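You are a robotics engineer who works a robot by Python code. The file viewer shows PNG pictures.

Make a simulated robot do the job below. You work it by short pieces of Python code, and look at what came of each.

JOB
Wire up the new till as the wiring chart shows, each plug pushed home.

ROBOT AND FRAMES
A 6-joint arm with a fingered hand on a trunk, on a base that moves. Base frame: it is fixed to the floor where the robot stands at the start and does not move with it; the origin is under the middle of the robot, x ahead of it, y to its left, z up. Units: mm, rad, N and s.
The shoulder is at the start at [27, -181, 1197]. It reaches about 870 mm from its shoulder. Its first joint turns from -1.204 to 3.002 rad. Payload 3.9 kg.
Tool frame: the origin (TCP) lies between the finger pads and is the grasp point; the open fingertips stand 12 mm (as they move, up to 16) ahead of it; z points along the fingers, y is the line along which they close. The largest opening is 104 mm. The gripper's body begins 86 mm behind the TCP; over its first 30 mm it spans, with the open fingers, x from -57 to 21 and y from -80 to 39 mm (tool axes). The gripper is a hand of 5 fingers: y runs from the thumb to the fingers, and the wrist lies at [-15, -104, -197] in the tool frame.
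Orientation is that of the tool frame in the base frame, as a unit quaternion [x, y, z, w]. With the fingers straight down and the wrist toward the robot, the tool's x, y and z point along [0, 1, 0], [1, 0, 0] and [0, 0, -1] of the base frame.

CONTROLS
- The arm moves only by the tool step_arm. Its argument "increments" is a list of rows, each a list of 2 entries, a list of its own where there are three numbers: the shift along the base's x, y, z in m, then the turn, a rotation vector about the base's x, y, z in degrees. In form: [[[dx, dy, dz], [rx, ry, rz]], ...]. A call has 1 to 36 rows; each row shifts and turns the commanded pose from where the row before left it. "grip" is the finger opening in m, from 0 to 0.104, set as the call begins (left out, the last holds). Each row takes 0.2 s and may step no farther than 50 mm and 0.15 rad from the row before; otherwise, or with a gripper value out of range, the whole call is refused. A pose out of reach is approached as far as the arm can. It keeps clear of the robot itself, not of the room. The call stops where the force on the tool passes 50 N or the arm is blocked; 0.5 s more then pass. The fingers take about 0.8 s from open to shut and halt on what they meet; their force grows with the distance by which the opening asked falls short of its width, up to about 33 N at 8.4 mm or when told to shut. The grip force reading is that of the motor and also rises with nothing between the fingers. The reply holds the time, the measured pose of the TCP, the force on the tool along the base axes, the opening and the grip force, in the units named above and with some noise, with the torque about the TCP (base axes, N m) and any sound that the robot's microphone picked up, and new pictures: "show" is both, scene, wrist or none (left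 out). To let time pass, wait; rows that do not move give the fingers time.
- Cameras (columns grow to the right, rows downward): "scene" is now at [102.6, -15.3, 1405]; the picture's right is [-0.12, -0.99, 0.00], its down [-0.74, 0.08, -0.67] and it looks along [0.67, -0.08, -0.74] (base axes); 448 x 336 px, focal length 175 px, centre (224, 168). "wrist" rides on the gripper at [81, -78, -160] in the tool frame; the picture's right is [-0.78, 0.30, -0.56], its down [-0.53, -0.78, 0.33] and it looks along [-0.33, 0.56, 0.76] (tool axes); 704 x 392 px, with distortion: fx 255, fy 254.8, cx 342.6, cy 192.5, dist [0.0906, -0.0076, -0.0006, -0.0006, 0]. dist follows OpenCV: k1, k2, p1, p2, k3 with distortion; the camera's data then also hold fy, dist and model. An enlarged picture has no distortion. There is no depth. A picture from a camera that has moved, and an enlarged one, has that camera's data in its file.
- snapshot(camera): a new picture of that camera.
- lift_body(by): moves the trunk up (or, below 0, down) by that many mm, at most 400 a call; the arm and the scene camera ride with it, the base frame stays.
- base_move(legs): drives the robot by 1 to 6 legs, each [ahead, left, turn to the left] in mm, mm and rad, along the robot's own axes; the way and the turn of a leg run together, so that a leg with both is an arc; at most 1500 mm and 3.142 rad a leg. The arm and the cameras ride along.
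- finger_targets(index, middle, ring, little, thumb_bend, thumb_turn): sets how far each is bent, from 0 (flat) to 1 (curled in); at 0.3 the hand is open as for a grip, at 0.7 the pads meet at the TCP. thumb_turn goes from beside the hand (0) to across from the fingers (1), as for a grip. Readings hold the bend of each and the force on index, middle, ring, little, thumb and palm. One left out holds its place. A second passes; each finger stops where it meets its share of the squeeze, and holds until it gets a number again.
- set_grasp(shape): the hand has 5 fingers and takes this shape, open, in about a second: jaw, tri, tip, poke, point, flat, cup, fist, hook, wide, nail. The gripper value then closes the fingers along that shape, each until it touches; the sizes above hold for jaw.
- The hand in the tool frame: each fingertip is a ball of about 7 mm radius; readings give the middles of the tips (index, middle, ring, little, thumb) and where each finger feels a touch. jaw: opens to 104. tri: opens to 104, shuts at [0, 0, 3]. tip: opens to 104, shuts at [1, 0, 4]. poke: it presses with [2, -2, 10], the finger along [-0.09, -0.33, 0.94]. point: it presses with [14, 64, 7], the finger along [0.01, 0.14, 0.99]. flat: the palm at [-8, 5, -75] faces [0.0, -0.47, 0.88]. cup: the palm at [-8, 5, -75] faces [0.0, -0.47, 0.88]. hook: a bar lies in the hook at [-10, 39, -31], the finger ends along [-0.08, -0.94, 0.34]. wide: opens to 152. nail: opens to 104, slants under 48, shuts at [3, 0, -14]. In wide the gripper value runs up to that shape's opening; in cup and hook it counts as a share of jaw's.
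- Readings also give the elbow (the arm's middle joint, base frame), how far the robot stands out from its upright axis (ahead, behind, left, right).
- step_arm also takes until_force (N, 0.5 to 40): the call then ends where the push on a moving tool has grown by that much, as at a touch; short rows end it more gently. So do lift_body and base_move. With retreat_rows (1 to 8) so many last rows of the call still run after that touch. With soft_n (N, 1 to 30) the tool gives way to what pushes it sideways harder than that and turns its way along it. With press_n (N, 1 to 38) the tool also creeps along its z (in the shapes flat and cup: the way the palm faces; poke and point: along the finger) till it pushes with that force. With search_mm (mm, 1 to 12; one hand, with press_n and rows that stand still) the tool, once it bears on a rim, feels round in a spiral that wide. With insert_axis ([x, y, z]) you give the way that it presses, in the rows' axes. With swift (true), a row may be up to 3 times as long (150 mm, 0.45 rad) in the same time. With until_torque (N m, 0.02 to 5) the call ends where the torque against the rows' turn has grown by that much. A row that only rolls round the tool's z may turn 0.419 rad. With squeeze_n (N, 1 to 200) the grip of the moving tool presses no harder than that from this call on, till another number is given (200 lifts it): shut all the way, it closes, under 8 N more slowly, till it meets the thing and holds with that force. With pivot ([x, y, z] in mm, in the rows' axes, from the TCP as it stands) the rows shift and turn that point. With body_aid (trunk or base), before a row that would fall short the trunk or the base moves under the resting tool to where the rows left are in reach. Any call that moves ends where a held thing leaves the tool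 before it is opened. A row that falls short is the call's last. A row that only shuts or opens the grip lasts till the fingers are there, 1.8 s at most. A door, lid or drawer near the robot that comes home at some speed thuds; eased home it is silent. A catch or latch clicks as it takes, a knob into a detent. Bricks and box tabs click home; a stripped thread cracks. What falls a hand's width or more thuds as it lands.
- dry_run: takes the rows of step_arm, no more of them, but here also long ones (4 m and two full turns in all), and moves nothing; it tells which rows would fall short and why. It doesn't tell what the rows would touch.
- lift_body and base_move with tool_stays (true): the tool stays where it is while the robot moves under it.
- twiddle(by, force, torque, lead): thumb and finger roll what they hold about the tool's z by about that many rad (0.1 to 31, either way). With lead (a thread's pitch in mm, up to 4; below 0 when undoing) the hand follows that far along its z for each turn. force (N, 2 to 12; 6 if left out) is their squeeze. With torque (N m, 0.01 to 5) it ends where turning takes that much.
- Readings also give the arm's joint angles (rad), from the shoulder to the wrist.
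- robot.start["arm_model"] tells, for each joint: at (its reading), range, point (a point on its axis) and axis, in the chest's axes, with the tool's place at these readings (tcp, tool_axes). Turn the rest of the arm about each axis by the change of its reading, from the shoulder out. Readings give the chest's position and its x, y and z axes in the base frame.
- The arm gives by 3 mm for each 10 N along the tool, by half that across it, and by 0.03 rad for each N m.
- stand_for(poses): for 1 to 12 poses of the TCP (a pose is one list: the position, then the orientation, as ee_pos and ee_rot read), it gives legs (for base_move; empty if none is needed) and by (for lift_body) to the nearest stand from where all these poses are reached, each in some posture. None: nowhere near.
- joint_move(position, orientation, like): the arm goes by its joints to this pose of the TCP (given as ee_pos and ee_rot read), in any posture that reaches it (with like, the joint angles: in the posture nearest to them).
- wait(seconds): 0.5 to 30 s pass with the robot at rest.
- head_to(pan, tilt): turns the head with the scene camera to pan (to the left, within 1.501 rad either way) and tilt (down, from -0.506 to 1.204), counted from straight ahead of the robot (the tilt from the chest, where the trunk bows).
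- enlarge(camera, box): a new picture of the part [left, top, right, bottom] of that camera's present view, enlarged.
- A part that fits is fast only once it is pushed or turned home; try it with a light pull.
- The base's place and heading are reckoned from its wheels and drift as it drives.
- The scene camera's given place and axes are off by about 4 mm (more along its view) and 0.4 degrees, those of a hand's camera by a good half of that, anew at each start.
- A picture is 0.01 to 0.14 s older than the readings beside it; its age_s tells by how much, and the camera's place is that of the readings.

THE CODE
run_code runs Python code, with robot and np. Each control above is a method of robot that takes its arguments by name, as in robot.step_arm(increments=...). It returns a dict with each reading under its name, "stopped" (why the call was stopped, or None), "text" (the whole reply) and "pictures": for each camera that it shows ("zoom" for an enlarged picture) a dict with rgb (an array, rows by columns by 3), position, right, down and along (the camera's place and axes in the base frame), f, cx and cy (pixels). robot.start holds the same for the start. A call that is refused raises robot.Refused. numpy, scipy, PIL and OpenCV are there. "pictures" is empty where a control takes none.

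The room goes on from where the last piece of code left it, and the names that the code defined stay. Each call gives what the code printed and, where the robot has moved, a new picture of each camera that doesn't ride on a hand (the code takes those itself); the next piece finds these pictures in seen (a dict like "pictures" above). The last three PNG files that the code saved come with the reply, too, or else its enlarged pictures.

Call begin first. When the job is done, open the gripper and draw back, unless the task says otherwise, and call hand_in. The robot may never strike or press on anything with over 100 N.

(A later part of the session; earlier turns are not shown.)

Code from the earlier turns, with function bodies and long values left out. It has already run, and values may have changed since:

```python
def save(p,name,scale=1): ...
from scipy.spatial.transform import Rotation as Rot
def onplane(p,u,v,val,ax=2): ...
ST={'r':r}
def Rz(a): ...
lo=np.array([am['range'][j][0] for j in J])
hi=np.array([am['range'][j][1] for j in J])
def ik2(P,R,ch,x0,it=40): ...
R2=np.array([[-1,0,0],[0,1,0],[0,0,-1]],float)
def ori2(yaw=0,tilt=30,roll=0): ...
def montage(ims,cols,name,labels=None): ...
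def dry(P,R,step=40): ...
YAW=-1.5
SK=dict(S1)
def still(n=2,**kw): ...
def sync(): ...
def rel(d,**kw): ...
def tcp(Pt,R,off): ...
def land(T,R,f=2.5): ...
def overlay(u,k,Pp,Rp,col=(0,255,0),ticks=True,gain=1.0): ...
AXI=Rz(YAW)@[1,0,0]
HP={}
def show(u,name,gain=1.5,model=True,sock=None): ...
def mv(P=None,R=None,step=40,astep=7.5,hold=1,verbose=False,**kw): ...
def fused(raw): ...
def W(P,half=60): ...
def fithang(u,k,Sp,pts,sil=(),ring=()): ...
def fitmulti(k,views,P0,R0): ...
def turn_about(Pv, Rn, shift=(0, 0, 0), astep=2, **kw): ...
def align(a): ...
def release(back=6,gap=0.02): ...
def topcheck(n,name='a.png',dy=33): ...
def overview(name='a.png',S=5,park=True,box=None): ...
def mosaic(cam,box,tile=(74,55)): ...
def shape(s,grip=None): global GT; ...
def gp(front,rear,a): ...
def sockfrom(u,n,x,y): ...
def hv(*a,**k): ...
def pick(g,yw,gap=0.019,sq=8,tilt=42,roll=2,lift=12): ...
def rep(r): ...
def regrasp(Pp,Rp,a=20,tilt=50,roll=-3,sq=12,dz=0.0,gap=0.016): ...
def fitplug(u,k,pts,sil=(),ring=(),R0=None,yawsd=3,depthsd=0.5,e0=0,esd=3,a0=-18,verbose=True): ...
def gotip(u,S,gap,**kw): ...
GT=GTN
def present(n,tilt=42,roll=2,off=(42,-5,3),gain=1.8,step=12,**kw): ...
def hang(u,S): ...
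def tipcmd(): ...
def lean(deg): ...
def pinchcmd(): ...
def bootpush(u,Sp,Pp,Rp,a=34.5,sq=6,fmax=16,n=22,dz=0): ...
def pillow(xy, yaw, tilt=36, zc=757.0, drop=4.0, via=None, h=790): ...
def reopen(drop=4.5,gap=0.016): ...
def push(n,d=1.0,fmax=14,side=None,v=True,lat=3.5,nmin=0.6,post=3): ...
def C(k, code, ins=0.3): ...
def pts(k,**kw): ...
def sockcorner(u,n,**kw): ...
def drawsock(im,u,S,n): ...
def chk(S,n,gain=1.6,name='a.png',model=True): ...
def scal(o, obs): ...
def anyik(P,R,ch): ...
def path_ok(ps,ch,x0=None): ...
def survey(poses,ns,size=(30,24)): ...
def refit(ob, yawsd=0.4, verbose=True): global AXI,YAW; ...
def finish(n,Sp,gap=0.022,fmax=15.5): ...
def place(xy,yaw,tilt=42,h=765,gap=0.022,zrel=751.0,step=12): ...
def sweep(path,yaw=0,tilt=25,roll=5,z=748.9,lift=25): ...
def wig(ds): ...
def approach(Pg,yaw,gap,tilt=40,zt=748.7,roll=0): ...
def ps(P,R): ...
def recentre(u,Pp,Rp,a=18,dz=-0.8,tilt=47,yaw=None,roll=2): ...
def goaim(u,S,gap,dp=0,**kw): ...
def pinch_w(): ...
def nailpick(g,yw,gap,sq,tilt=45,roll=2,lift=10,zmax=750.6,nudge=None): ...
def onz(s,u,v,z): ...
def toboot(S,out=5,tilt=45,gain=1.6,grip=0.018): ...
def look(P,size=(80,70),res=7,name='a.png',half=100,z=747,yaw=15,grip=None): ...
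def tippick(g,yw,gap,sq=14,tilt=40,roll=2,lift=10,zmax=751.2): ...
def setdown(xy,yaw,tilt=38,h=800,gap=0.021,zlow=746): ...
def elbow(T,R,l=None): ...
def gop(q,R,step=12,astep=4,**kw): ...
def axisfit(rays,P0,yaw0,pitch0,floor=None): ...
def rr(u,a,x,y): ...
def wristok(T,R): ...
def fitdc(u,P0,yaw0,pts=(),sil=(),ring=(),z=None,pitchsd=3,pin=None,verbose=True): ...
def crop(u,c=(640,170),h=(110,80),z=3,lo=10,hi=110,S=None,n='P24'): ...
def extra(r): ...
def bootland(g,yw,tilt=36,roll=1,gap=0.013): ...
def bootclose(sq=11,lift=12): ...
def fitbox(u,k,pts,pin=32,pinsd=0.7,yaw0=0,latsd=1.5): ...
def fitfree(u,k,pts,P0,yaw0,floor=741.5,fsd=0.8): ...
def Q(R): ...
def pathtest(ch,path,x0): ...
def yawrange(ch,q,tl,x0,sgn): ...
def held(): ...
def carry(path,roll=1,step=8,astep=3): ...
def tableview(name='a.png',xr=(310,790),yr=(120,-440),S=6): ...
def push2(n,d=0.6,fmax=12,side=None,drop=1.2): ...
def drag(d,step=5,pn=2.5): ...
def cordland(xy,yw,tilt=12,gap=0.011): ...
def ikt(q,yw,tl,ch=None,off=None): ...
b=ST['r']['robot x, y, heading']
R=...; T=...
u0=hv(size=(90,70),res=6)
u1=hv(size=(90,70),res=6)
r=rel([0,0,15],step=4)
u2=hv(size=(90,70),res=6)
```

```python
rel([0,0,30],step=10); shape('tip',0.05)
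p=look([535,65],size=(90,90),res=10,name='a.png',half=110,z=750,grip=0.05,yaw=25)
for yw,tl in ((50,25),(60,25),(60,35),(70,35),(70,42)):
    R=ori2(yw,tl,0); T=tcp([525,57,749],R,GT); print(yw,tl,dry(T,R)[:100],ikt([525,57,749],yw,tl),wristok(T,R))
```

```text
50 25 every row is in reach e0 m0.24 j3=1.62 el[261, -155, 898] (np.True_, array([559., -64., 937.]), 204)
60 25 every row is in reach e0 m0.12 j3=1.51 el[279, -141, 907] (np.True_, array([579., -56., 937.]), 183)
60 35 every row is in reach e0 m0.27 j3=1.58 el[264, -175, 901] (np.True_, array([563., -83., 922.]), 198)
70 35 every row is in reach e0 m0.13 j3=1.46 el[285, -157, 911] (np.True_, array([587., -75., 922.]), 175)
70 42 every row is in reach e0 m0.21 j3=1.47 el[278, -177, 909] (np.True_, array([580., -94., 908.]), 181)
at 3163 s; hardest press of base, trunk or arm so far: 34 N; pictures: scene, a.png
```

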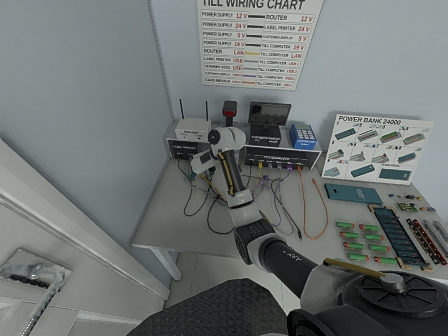

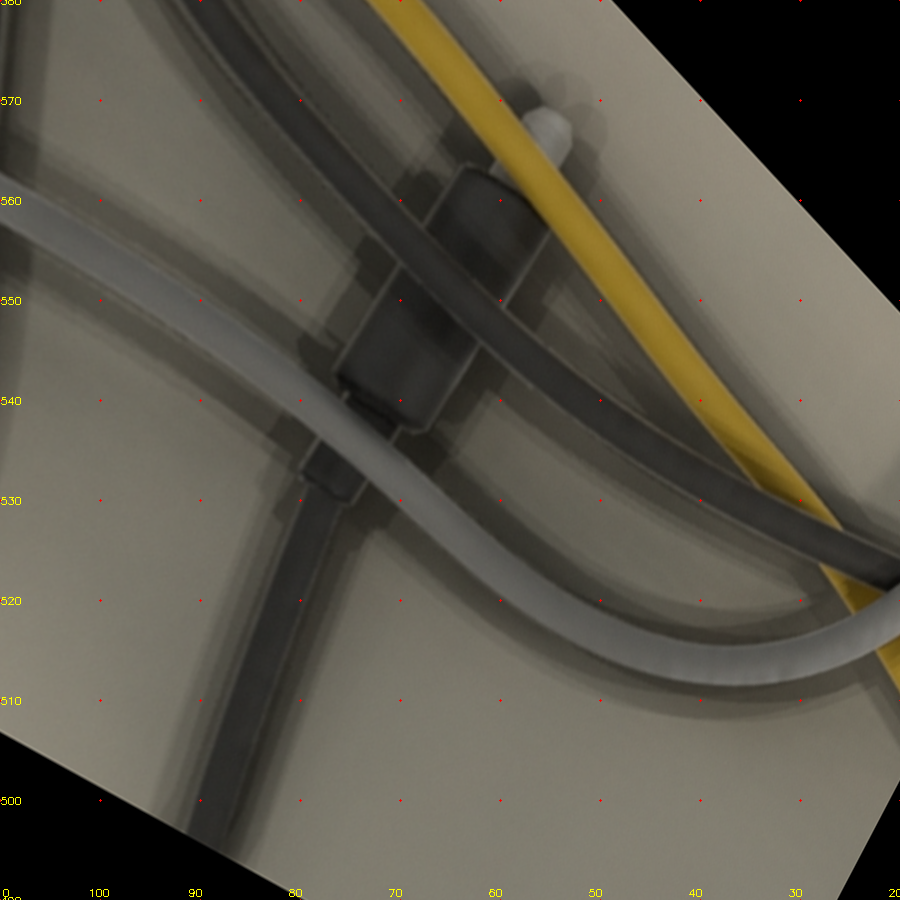

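```python
R=ori2(60,28,1); T=tcp([520.5,58,749.5],R,GT); mv(T+[0,0,50],R,step=20,astep=5,grip=0.009); mv(T+[0,0,13],R,step=8); land(T,R)
r=still(3,press_n=1.5,insert_axis=[0,0,-1]); rep(r); u0=hv(size=(90,70),res=6)
r=still(6,grip=0.0,squeeze_n=4); rep(r); sync(); u1=hv(size=(90,70),res=6)
r=rel([0,0,12],step=4); rep(r); u2=hv(size=(90,70),res=6)
montage([show(x,None,model=False,gain=1.3) for x in (u0,u1,u2)],3,'a.png')
```

```text
landed [-0.79  0.55 -0.47] tips [508.72  64.37 747.61] [530.29  52.84 749.59]
pos [518.6, 57.8, 752.0] F [0.14, -0.34, 1.72] gap 10.2 ff [0.0, 0.0, 0.1, 0.0, 0.9] mid [519.4  58.7 748.6] touch: [-, -, -, -, [2.7, -15.3, 12.0]] 
pos [517.6, 58.2, 753.6] F [-0.2, 0.04, 2.26] gap 0.0 ff [0.0, 0.0, 0.1, 0.1, 0.0] mid [518.16  58.92 749.6 ]  
pos [520.0, 57.1, 764.6] F [0.1, -0.1, -0.6] gap 0.0 ff [0.0, 0.1, 0.0, 0.0, 0.0] mid [523.05  57.12 761.23]
at 3175 s; hardest press of base, trunk or arm so far: 34 N; pictures: scene, a.png
```

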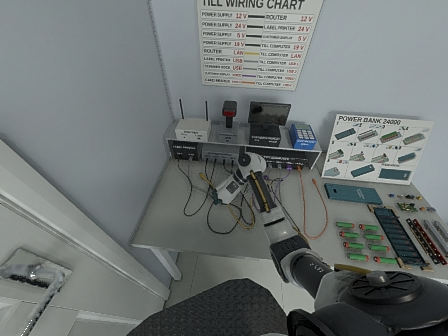

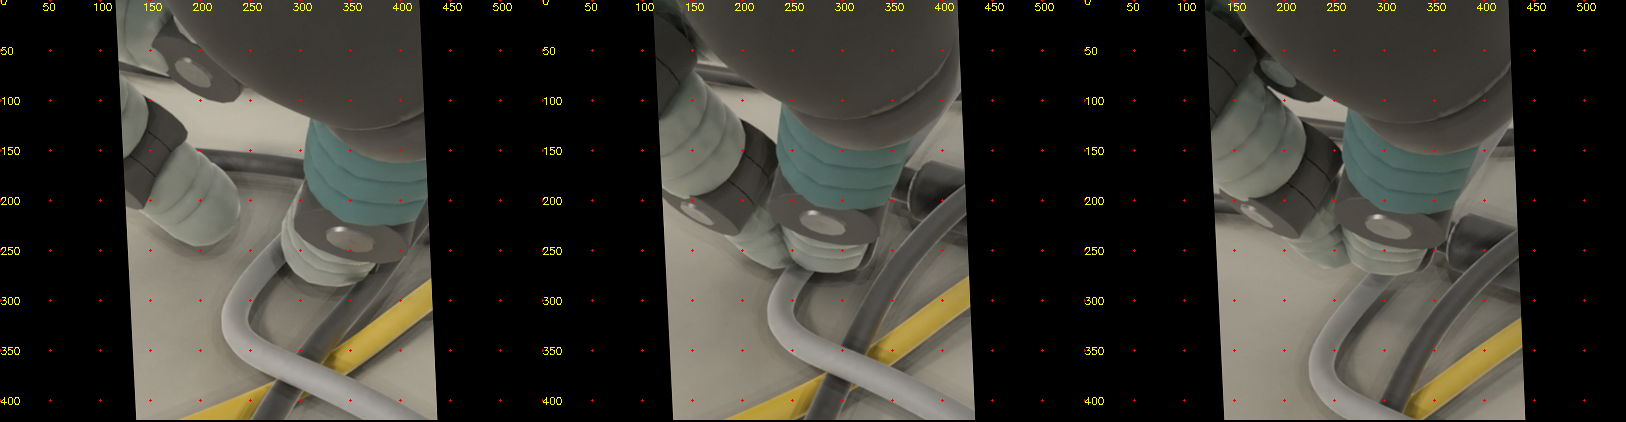

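```python
rel([0,0,30],step=10)
u0,u1=cordland((505,85),21,tilt=8,gap=0.013)
drag([-25,-25]); o1=hv(size=(120,100),res=5)
drag([-25,-15]); o2=hv(size=(120,100),res=5)
r=still(4,grip=0.012); rel([2,0,20],step=5)
R=ori2(25,10,0); mv(tcp([480,68,810],R,GT),R,step=20)
p=look([500,65],size=(150,160),res=5,name='a.png',half=190,z=746,grip=0.05,yaw=25)
```

```text
landed [-0.48  0.39  0.39] tips [498.82  99.6  749.39] [509.5   72.2  750.45]
pos [506.2, 84.8, 754.0] F [-0.15, 0.04, 2.25] gap 0.0 ff [0.0, 0.0, 0.0, 0.1, 0.0] mid [505.99  81.61 750.49]  
pos [479.9, 60.5, 752.7] F [1.1, 0.8, 1.4] gap 0.0 ff [0.0, 0.1, 0.0, 0.0, 0.0] mid [479.65  57.72 749.56]  
None
pos [454.9, 45.5, 753.2] F [0.9, 0.4, 1.6] gap 0.0 ff [0.0, 0.0, 0.1, 0.0, 0.0] mid [454.65  42.72 750.06]  
None
at 3198 s; hardest press of base, trunk or arm so far: 34 N; pictures: scene, a.png
```

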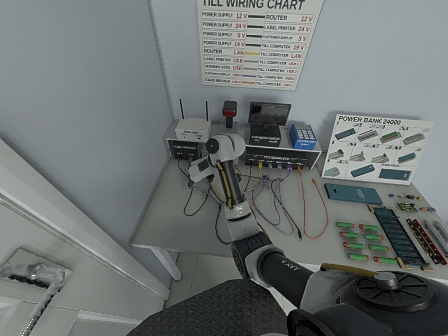

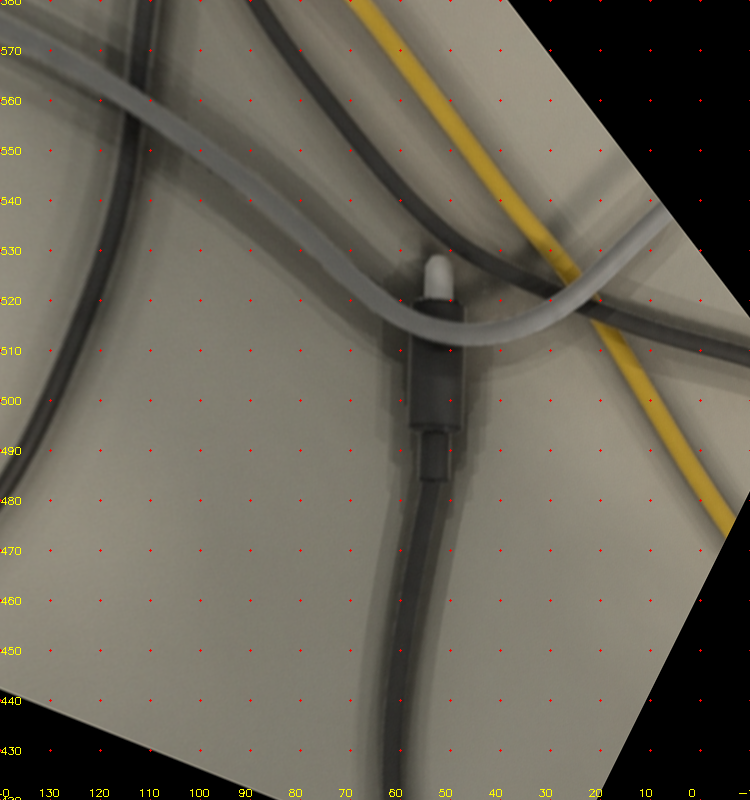

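```python
R=ori2(45,35,2); T=tcp([660,148,790],R,GT); print(dry(T,R),wristok(T,R),ikt([660,148,750],47,42))
mv(T+[0,0,30],R,step=20,astep=5,grip=0.028); r=mv(T,R,step=10)
u=hv('a.png',at=np.array([663,150,750.]),size=(80,60),res=12)
```

```text
every row is in reach (np.True_, array([665.,  -2., 959.]), 102) e0 m0.55 j3=0.86 el[352, -78, 974]
at 3202 s; hardest press of base, trunk or arm so far: 34 N; pictures: scene, a.png
```

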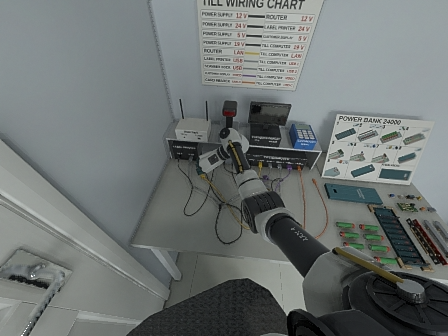

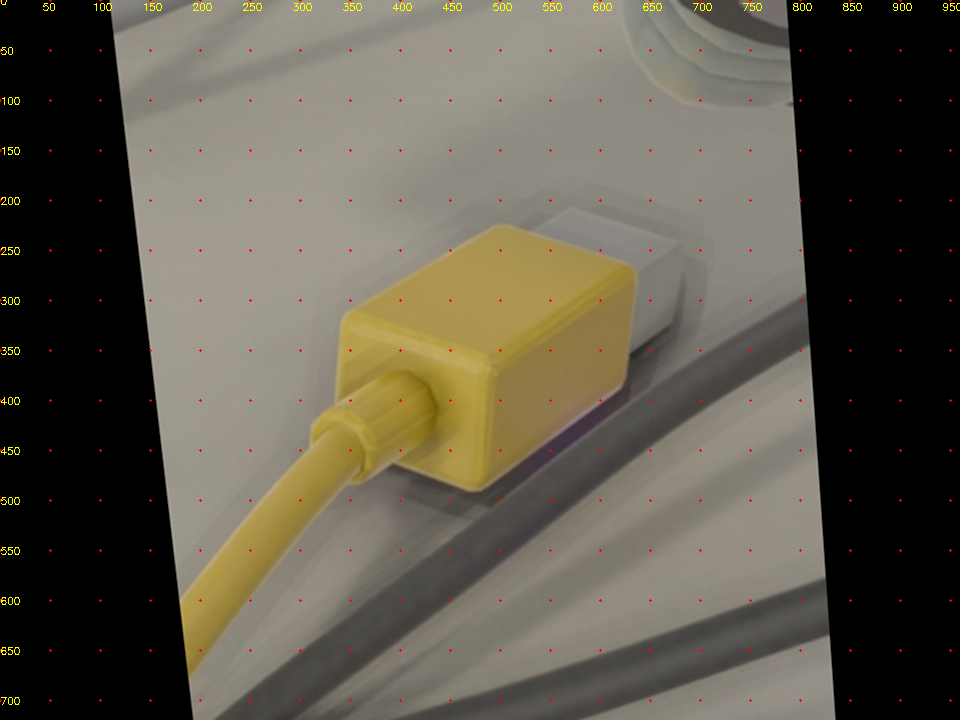

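```python
Pp,Rp=fitfree(u,'lan',pts('lan',rtl=(342,314),rtr=(491,361),rbr=(481,490),ftl=(500,224),ftr=(636,266),fbr=(625,385),Ttl=(570,208),Ttr=(681,241),boot=(341,443)),np.array([672,160,749.]),46)
save(dict(rgb=overlay(u,'lan',Pp,Rp,gain=1.3)),'a.png')
for x in (665,650,640):
    pass
print([onplane(u,*q,z).round(1) for q,z in (((800,320),757),((650,410),754),((500,535),751),((300,685),749))])
```

```text
front [674.19 160.52 746.66] ypr [ 41.04 -10.8   -1.36] a17 [661.59 149.56 749.85] res [ 0.1 -1.2  0.1 -1.5 -0.4  1.7 -0.7 -1.3  0.4 -2.  -0.4  1.2  0.8  0.9 -0.1  0.1  0.2  1.5 -1.3 -0.1]
[array([686. , 137.5, 757. ]), array([671.7, 133.7, 754. ]), array([656.6, 126.1, 751. ]), array([638.4, 116.8, 749. ])]
at 3202 s; hardest press of base, trunk or arm so far: 34 N; pictures: a.png
```

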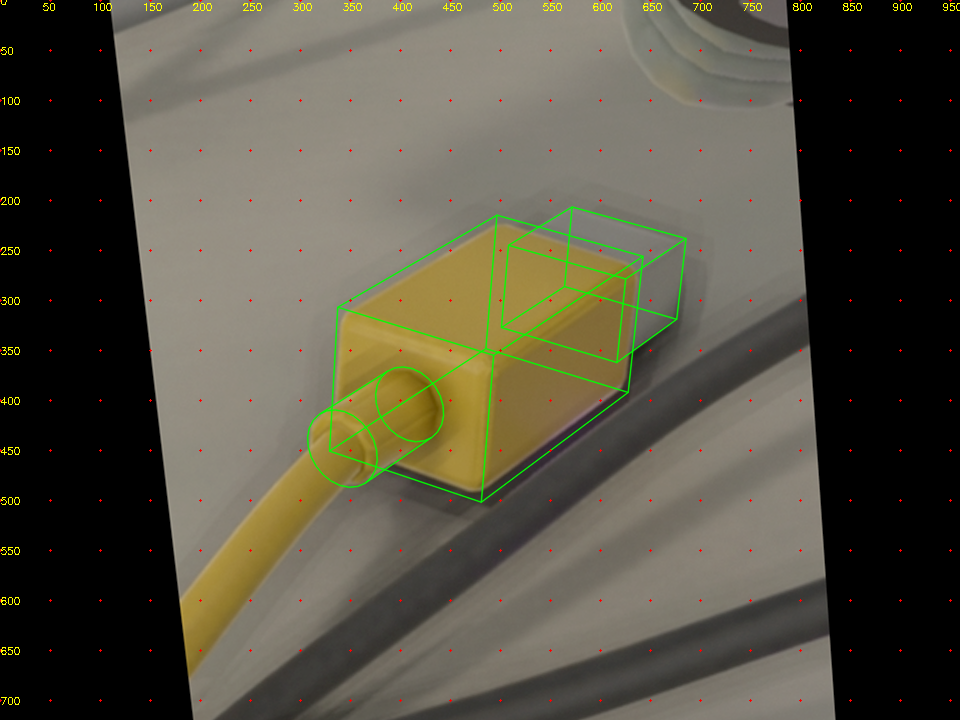

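```python
g=(Pp-Rp[:,0]*16.5+Rp[:,1]*1.2)[:2]; R=ori2(41,33,2); print(wristok(tcp([*g,750],R,GT),R))
mv(tcp([*g,775],R,GT),R,step=8,grip=0.020); mv(tcp([*g,764],R,GT),R,step=4); print(pinch_w())
r=mv(tcp([*g,749.6],R,GT),R,step=2,until_force=2.0); rep(r)
u0=hv(); save(dict(rgb=overlay(u0,None,0,0,gain=1.3)),'a.png')
```

```text
(np.True_, array([660.,   5., 923.]), 104)
[660.08 150.49 762.87]
pos [660.9, 150.4, 755.3] F [0.2, 0.7, 1.3] gap 19.8 ff [0.1, 0.1, 0.1, 0.0, 0.0] mid [662.47 151.4  752.91]  ["stopped in row 8: the force on the tool changed by as much as was asked; the commanded pose now lies on the row's line, as far along as the tool got"]
at 3207 s; hardest press of base, trunk or arm so far: 34 N; pictures: scene, a.png
```

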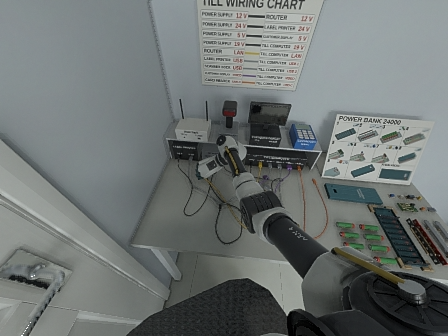

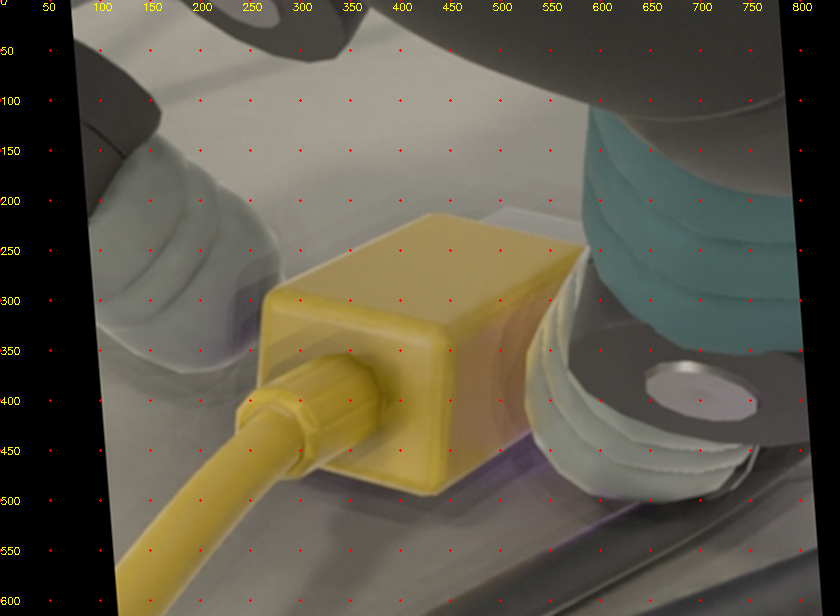

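```python
r=rel(Rp[:,1]*1.5-Rp[:,0]*1.5*np.array([1,1,0]),step=1); rep(r)
r=still(6,press_n=2.5,insert_axis=[0,0,-1]); rep(r); u0=hv()
r=still(7,grip=0.0,squeeze_n=14,press_n=1.5,insert_axis=[0,0,-1]); rep(r); sync()
r=rel([0,0,14],step=4); rep(r); u1=hv()
montage([overlay(x,None,0,0,gain=1.3) for x in (u0,u1)],2,'a.png')
```

```text
pos [658.0, 150.7, 754.9] F [1.4, 0.1, 1.4] gap 16.5 ff [0.0, 0.0, 0.0, 0.0, 0.0] mid [659.33 151.88 751.34]  
pos [659.5, 150.6, 754.9] F [2.27, 0.05, 1.68] gap 19.3 ff [0.1, 0.1, 0.0, 0.1, 0.1] mid [660.76 151.37 751.84]  
pos [659.5, 150.9, 754.5] F [0.85, -0.42, 0.99] gap 2.7 ff [14.4, 0.0, 0.0, 0.1, 14.5] mid [663.07 151.78 750.84] touch: [[0.3, 5.9, 4.5], -, -, -, [-2.3, -9.7, 4.0]] 
pos [657.8, 149.9, 766.8] F [-1.2, 0.6, -0.2] gap 2.6 ff [15.0, 0.1, 0.1, 0.0, 15.0] mid [660.83 150.23 763.41] touch: [[1.1, 5.5, 4.6], -, -, -, [-1.2, -9.2, 4.7]]
at 3214 s; hardest press of base, trunk or arm so far: 34 N; pictures: scene, a.png
```

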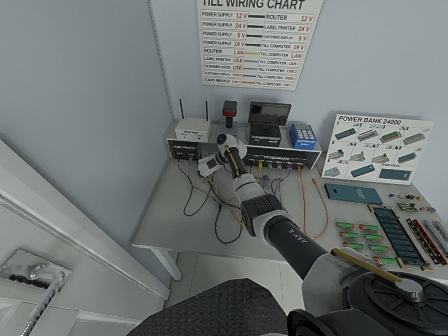

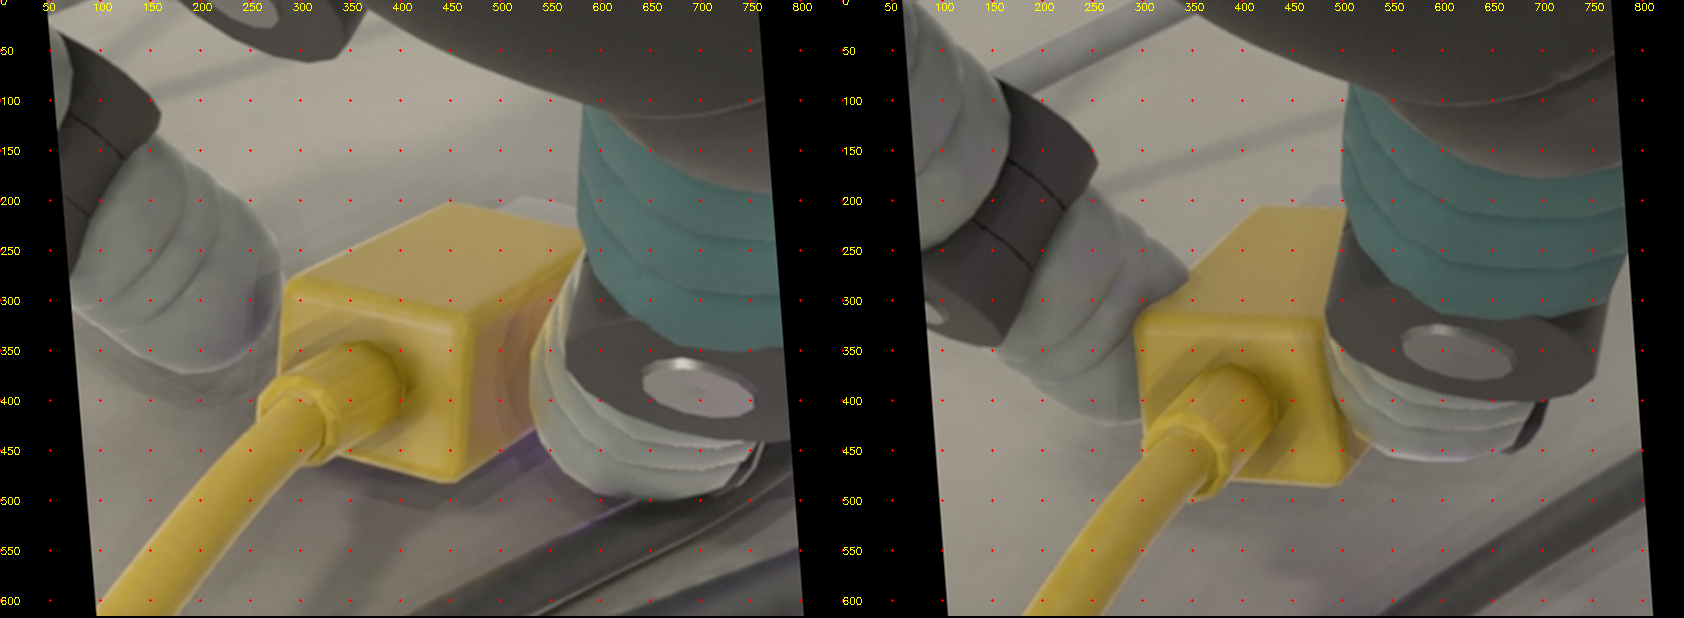

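```python
u=u1
Pp,Rp=fitbox(u,'lan',pts('lan',rtl=(297-0,315),rtr=(482,320),rbr=(499,485),ftl=(421,207),Ttl=(479,186),boot=(343,457)),pin=16,pinsd=2,yaw0=41)
show(u,'a.png')
Rn=Rz(YAW)@HP['R'].T; print(Rot.from_matrix(Rn@R2.T).as_euler('ZXY',degrees=True))
```

```text
plug front [674.24 163.98 759.91] ypr [48.67 -6.21 -7.93] pinch in plug [-18.74   0.65   2.74] res [-1.  -0.4  0.7 -0.5  0.4  1.  -1.5 -0.9  1.2  0.7  0.1  0.2 -1.4 -0.2 -0.8  0.4  0.5]
[ -9.06  10.83 -38.08]
at 3214 s; hardest press of base, trunk or arm so far: 34 N; pictures: a.png
```

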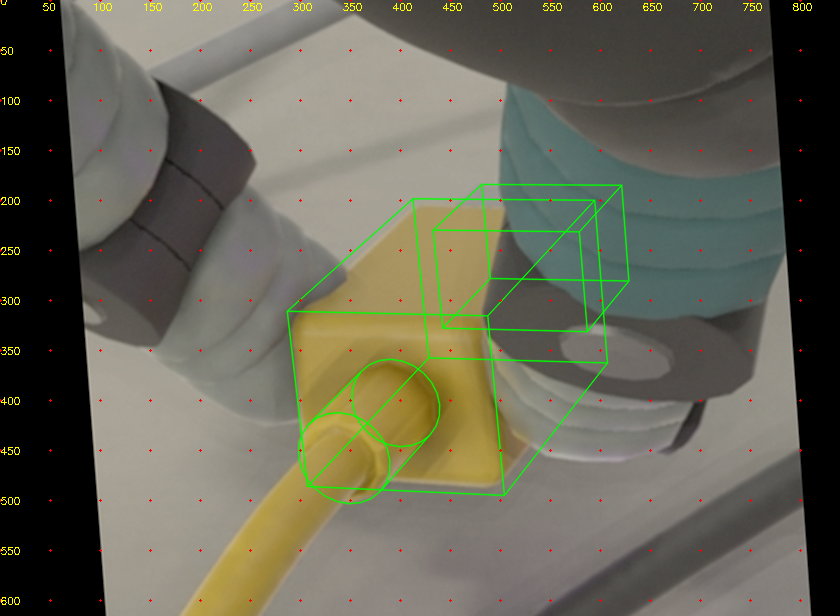

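```python
ok=carry([([645,145,810],38,35),([640,150,860],28,36),([665,165,890],10,38)],roll=5,step=8,astep=3)
u=hv(); o=tableview(None,xr=(350,790),yr=(300,-200),S=5)
montage([show(u,None,gain=1.3),o['rgb']],2,'a.png')
```

```text
[645, 145, 810] 38 gap 2.6 14.9 14.8 [0.6, -0.2, -0.5] 
[640, 150, 860] 28 gap 2.6 14.8 15.1 [-0.4, 0.4, 0.1] 
[665, 165, 890] 10 gap 2.6 15.0 15.0 [0.5, 0.2, 1.1]
at 3220 s; hardest press of base, trunk or arm so far: 34 N; pictures: scene, a.png
```

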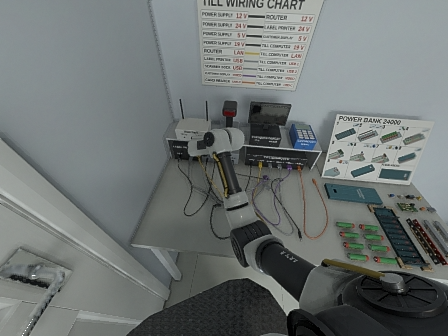

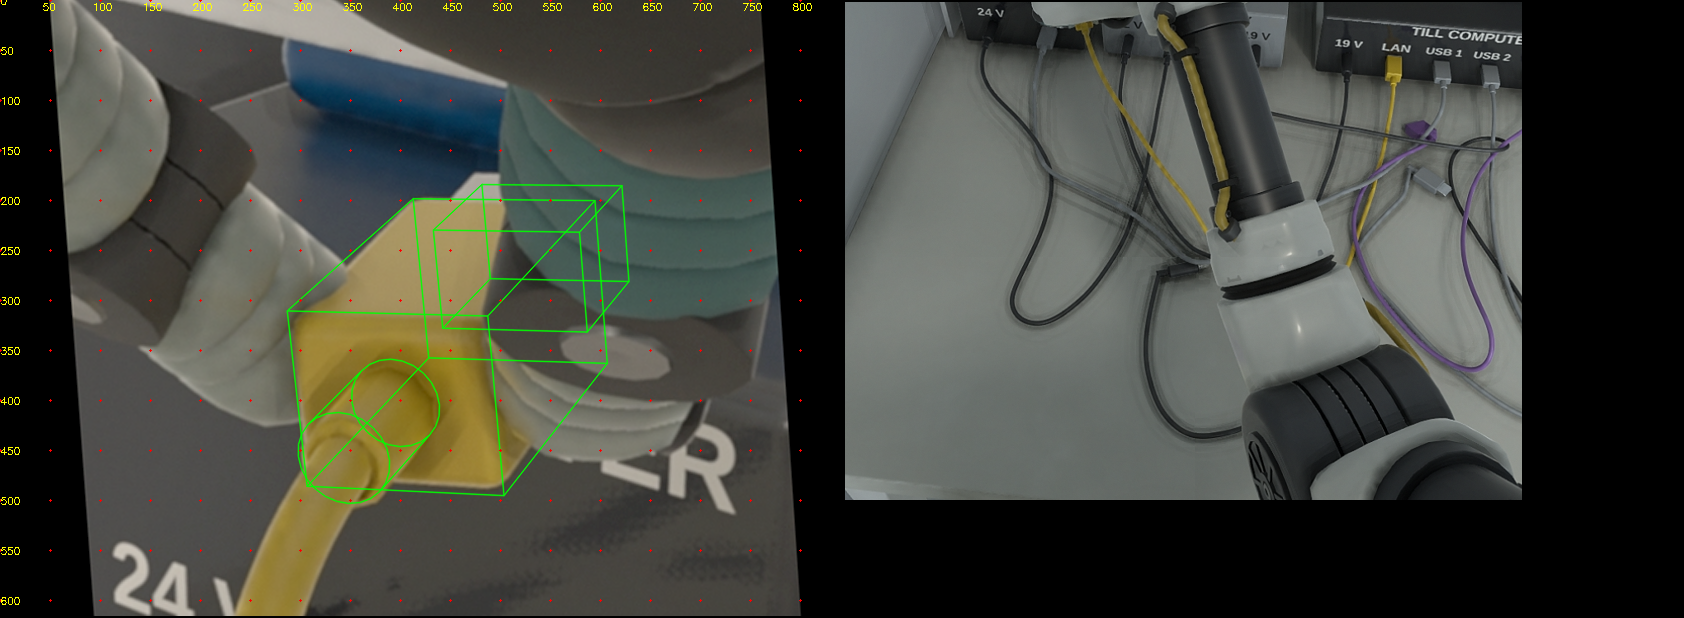

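```python
Ri=ori2(-9,38,10); r=gop([705,168,888],Ri,step=8,astep=3); rep(r)
r=gop([720,164,886],Ri,step=4,until_force=3); rep(r)
u=hv(size=(80,60),res=12); save(dict(rgb=drawsock(show(u,None,gain=1.2),u,SK['RLAN'],'RLAN')),'a.png')
```

```text
pos [703.3, 168.2, 890.6] F [0.4, 0.0, 0.5] gap 2.6 ff [14.9, 0.1, 0.0, 0.0, 14.9] mid [706.26 166.59 887.51] touch: [[2.0, 6.0, 5.0], -, -, -, [-1.9, -9.6, 3.3]] 
pos [717.7, 164.2, 888.8] F [-0.5, 0.3, 0.0] gap 2.6 ff [15.0, 0.1, 0.1, 0.1, 15.0] mid [720.66 162.59 885.71] touch: [[1.4, 5.6, 4.8], -, -, -, [-1.8, -9.2, 3.8]]
at 3224 s; hardest press of base, trunk or arm so far: 34 N; pictures: scene, a.png
```

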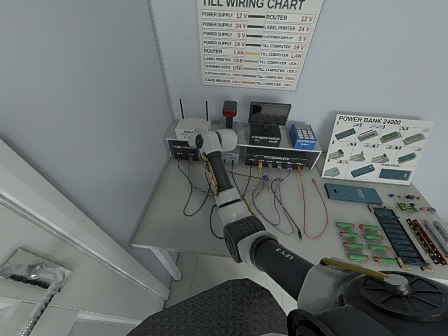

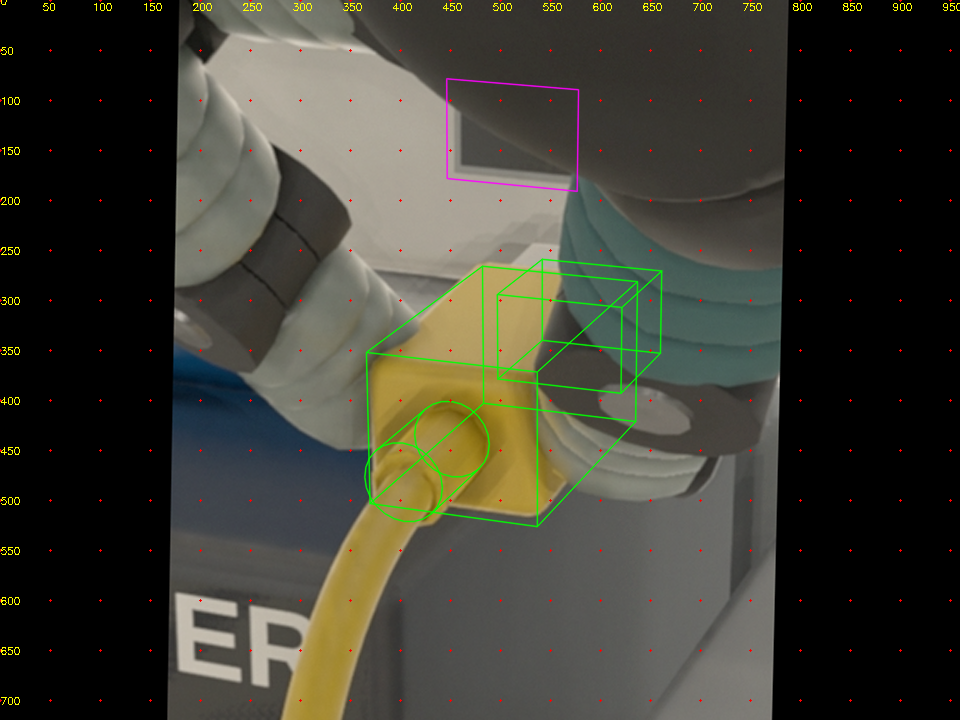

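```python
r=gop([724,161,893],Ri,step=3,until_force=3); rep(r)
u=hv(); save(dict(rgb=overlay(u,None,0,0,gain=1.1)),'a.png')
im=crop(u,c=(400,200),h=(150,110),z=3,lo=30,hi=200); im2=crop(u,c=(400,410),h=(130,110),z=3,lo=30,hi=200); montage([im,im2],2,'b.png')
```

```text
pos [719.5, 160.2, 894.0] F [-0.1, -0.2, -0.6] gap 2.7 ff [15.6, 0.1, 0.0, 0.0, 15.7] mid [722.64 159.13 891.21] touch: [[1.1, 5.6, 5.0], -, -, -, [-2.0, -7.7, 3.6]]
at 3225 s; hardest press of base, trunk or arm so far: 34 N; pictures: scene, a.png, b.png
```

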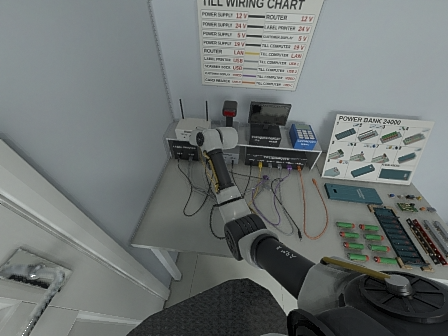

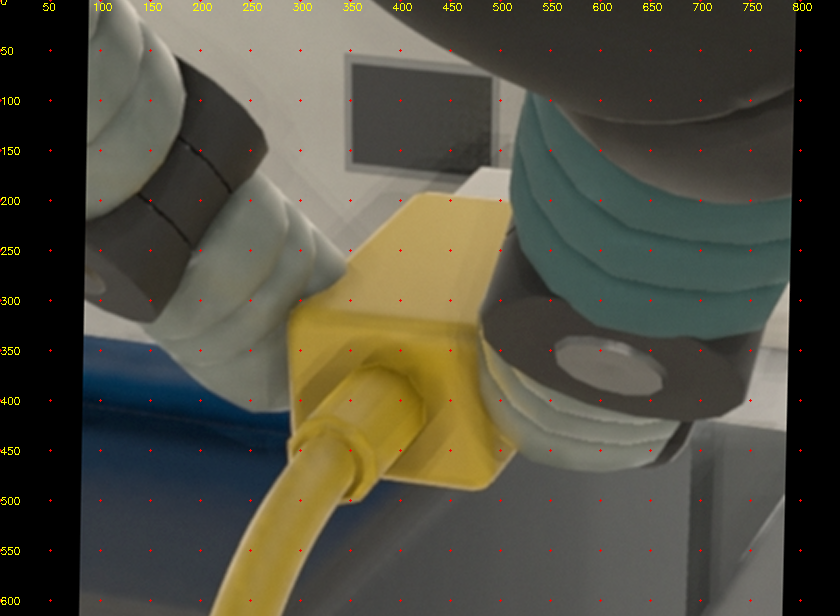

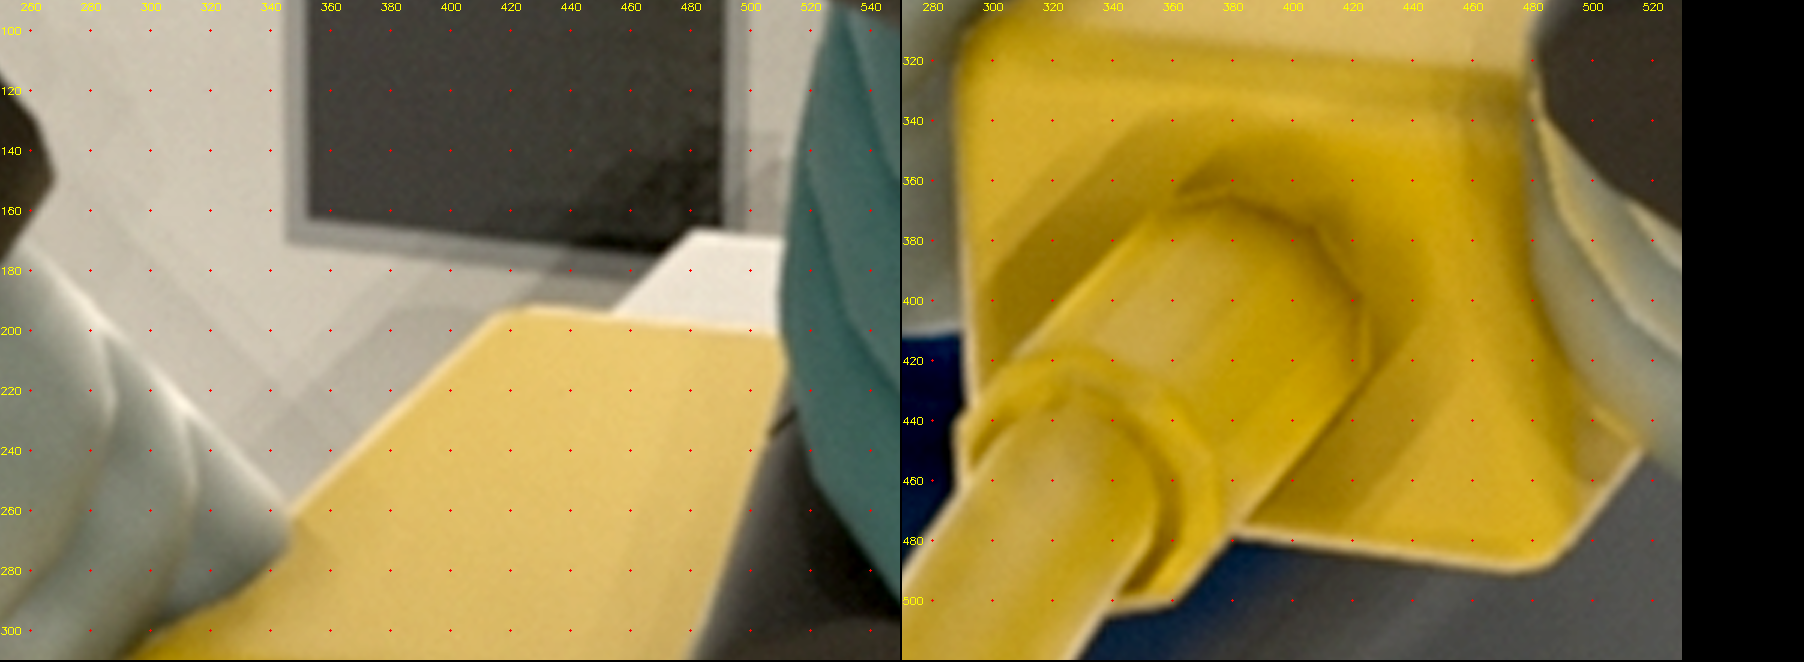

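```python
Sp=sockcorner(u,'RLAN',tl=(344.5,53.5),bl=(345,170.5)); print(Sp)
Pp,Rp=fitbox(u,'lan',pts('lan',rtl=(289,312),rtr=(476,329),rbr=(484,490),ftl=(417,193),Ttl=(480,168),boot=(331,459)),pin=18.7,pinsd=1,yaw0=YAW)
im0=show(u,None,gain=1.1)
r=goaim(u,Sp,5); rep(r); u=hv()
montage([im0,drawsock(show(u,None,gain=1.1),u,Sp,'RLAN')],2,'a.png')
```

```text
socket [[ 0.   -0.81  0.16]
 [ 0.   -0.76  0.01]]
[771.09 176.02 892.76]
plug front [743.12 159.19 889.42] ypr [-0.42  3.64 -1.78] pinch in plug [-19.21   0.43   3.63] res [-0.5 -0.7  0.4 -0.7  0.3  0.7 -0.9 -0.9  0.7  0.8  0.   0.8 -0.5 -0.4 -0.2 -0.2  0.1]
pos [732.7, 178.2, 900.2] F [-0.3, 0.2, -0.2] gap 2.7 ff [15.8, 0.0, 0.0, 0.0, 15.6] mid [735.64 177.18 897.18] touch: [[0.6, 6.0, 4.7], -, -, -, [-2.1, -7.9, 4.4]]
at 3227 s; hardest press of base, trunk or arm so far: 34 N; pictures: scene, a.png
```

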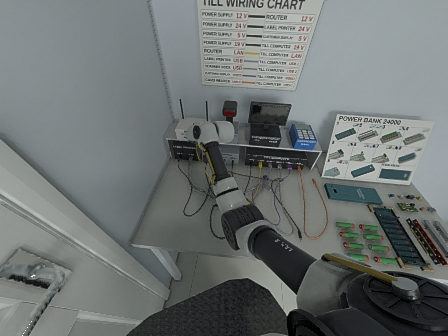

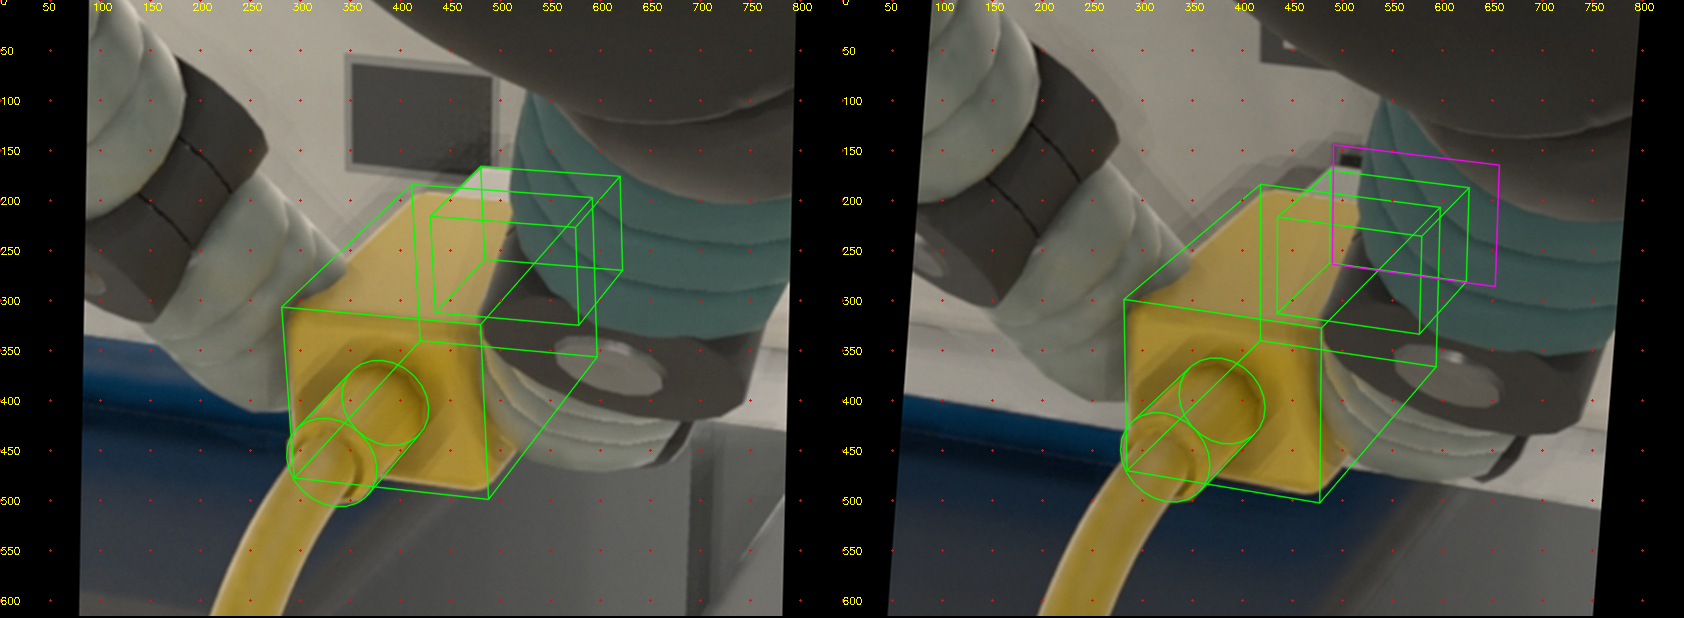

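```python
rel([0,0,-0.5],step=1); ims=[]
u=hv(); ims.append(crop(u,c=(490,170),h=(60,50),z=5,lo=20,hi=200))
push(4,d=0.7,fmax=1.0); u=hv(); ims.append(crop(u,c=(490,170),h=(60,50),z=5,lo=20,hi=200))
push(6,d=0.7,fmax=1.0); u=hv(); ims.append(crop(u,c=(490,170),h=(60,50),z=5,lo=20,hi=200))
montage(ims,3,'a.png'); rep(ST['r'])
```

```text
1: x734 F(-0.2 -0.3 0.0) N16/16 | 2: x734 F(0.2 -0.1 -0.3) N16/16 | 3: x736 F(-0.5 -0.1 -0.3) N16/16 | 4: x736 F(-0.2 0.1 -0.2) N16/16
1: x737 F(-1.1 0.0 0.1) N16/16
pos [736.9, 177.3, 899.8] F [-1.53, 0.0, 0.02] gap 3.2 ff [16.5, 0.0, 0.0, 0.0, 16.1] mid [740.05 175.36 897.04] touch: [[0.6, 5.9, 5.2], -, -, -, [-3.3, -8.0, 3.4]]
at 3236 s; hardest press of base, trunk or arm so far: 34 N; pictures: scene, a.png
```

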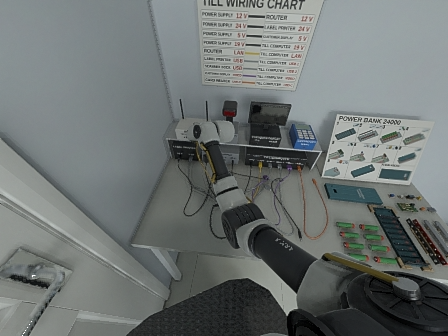

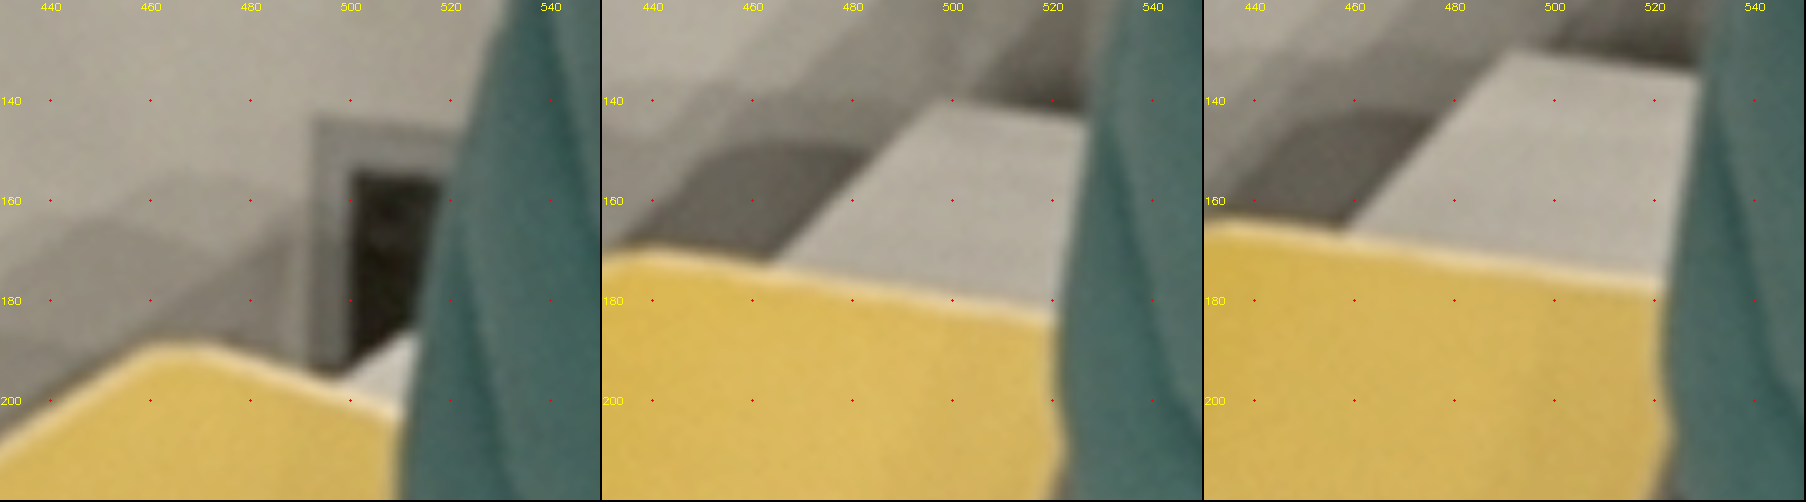

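```python
ua=u; rel(-AXI*3.5,step=2); rep(ST['r']); u=hv(); ub=hv(wait=1.0); rep(ST['r'])
montage([drawsock(overlay(x,None,0,0,gain=1.1),x,Sp,'RLAN') for x in (ua,u,ub)],3,'a.png')
```

```text
pos [733.5, 178.1, 898.3] F [-0.1, 0.1, 0.6] gap 2.5 ff [16.0, 0.0, 0.0, 0.0, 16.1] mid [736.65 176.16 895.54] touch: [[1.3, 6.3, 4.9], -, -, -, [-3.6, -8.7, 4.2]] 
pos [733.6, 178.3, 898.3] F [-0.11, -0.21, -0.08] gap 2.5 ff [16.0, 0.1, 0.0, 0.0, 16.1] mid [736.75 176.36 895.54] touch: [[1.7, 5.7, 5.4], -, -, -, [-2.7, -9.4, 4.1]]
at 3239 s; hardest press of base, trunk or arm so far: 34 N; pictures: scene
```

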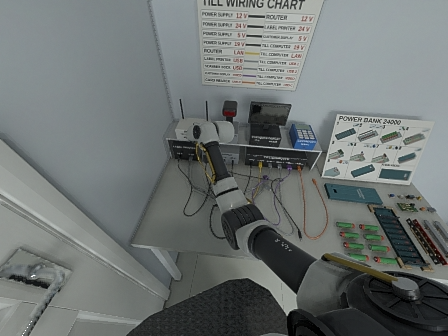

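```python
montage([drawsock(overlay(x,None,0,0,gain=1.1),x,Sp,'RLAN') for x in (ua,ub)],2,'a.png')
```

```text
at 3239 s; hardest press of base, trunk or arm so far: 34 N; pictures: a.png
```

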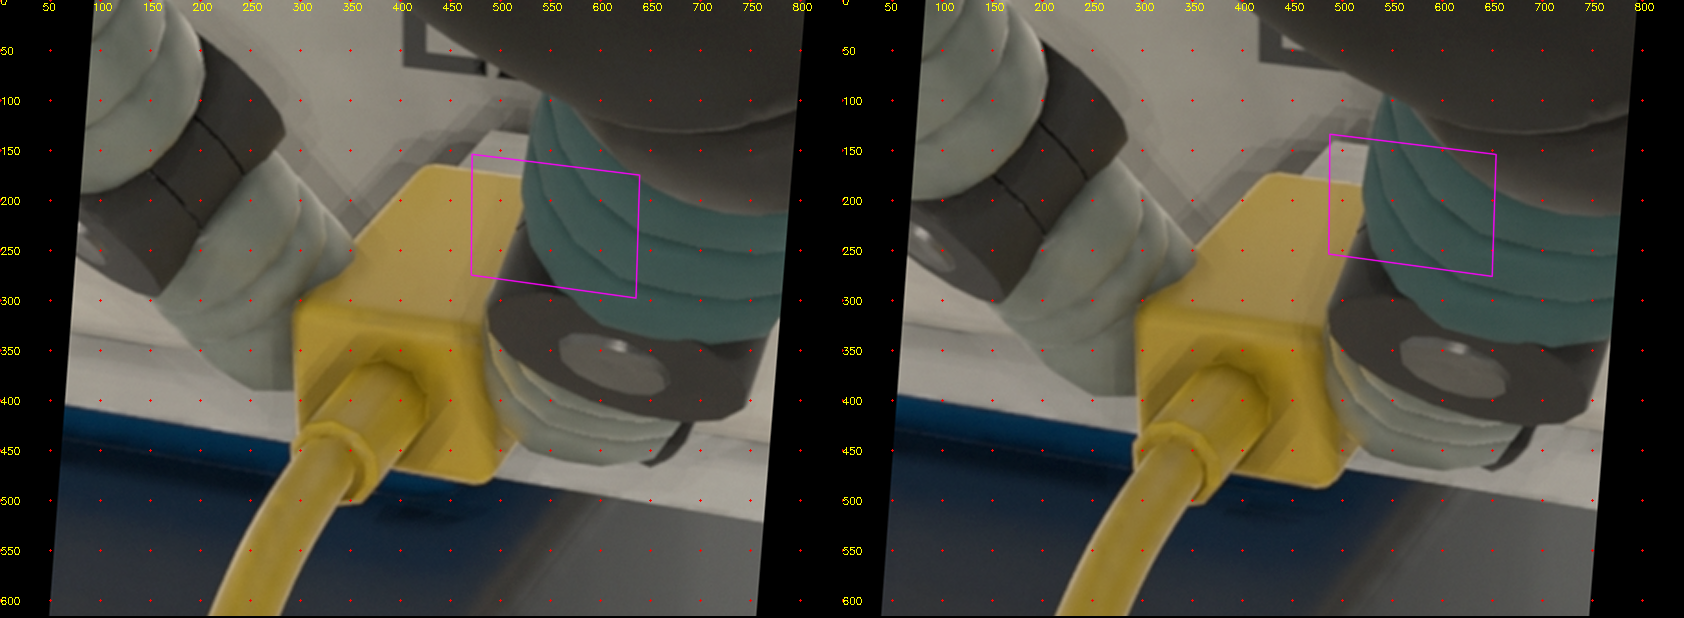

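```python
u=ub
Pp,Rp=fitbox(u,'lan',pts('lan',rtl=(296,305),rtr=(482,329),rbr=(487,488),ftl=(426,174),Ttl=(490,143),boot=(333,462)),pin=19.2,pinsd=1,yaw0=YAW)
r=goaim(u,Sp,4); rep(r); u=hv()
montage([drawsock(show(u,None,gain=1.1),u,Sp,'RLAN'),crop(u,c=(490,160),h=(60,50),z=5,lo=20,hi=200)],2,'a.png')
```

```text
plug front [755.55 175.82 894.11] ypr [-0.8   3.59 -0.73] pinch in plug [-19.44  -0.14   3.54] res [-0.6 -0.4  0.3 -0.3  0.1  0.4 -0.8 -1.1  0.7  0.8  0.3  0.5 -0.2 -0.8 -0.1 -0.2  0. ]
pos [733.5, 178.9, 900.9] F [-0.2, -0.5, 0.6] gap 2.5 ff [16.2, 0.1, 0.0, 0.0, 16.3] mid [736.08 177.43 898.04] touch: [[0.6, 5.9, 4.8], -, -, -, [-2.0, -8.8, 4.8]]
at 3240 s; hardest press of base, trunk or arm so far: 34 N; pictures: scene, a.png
```

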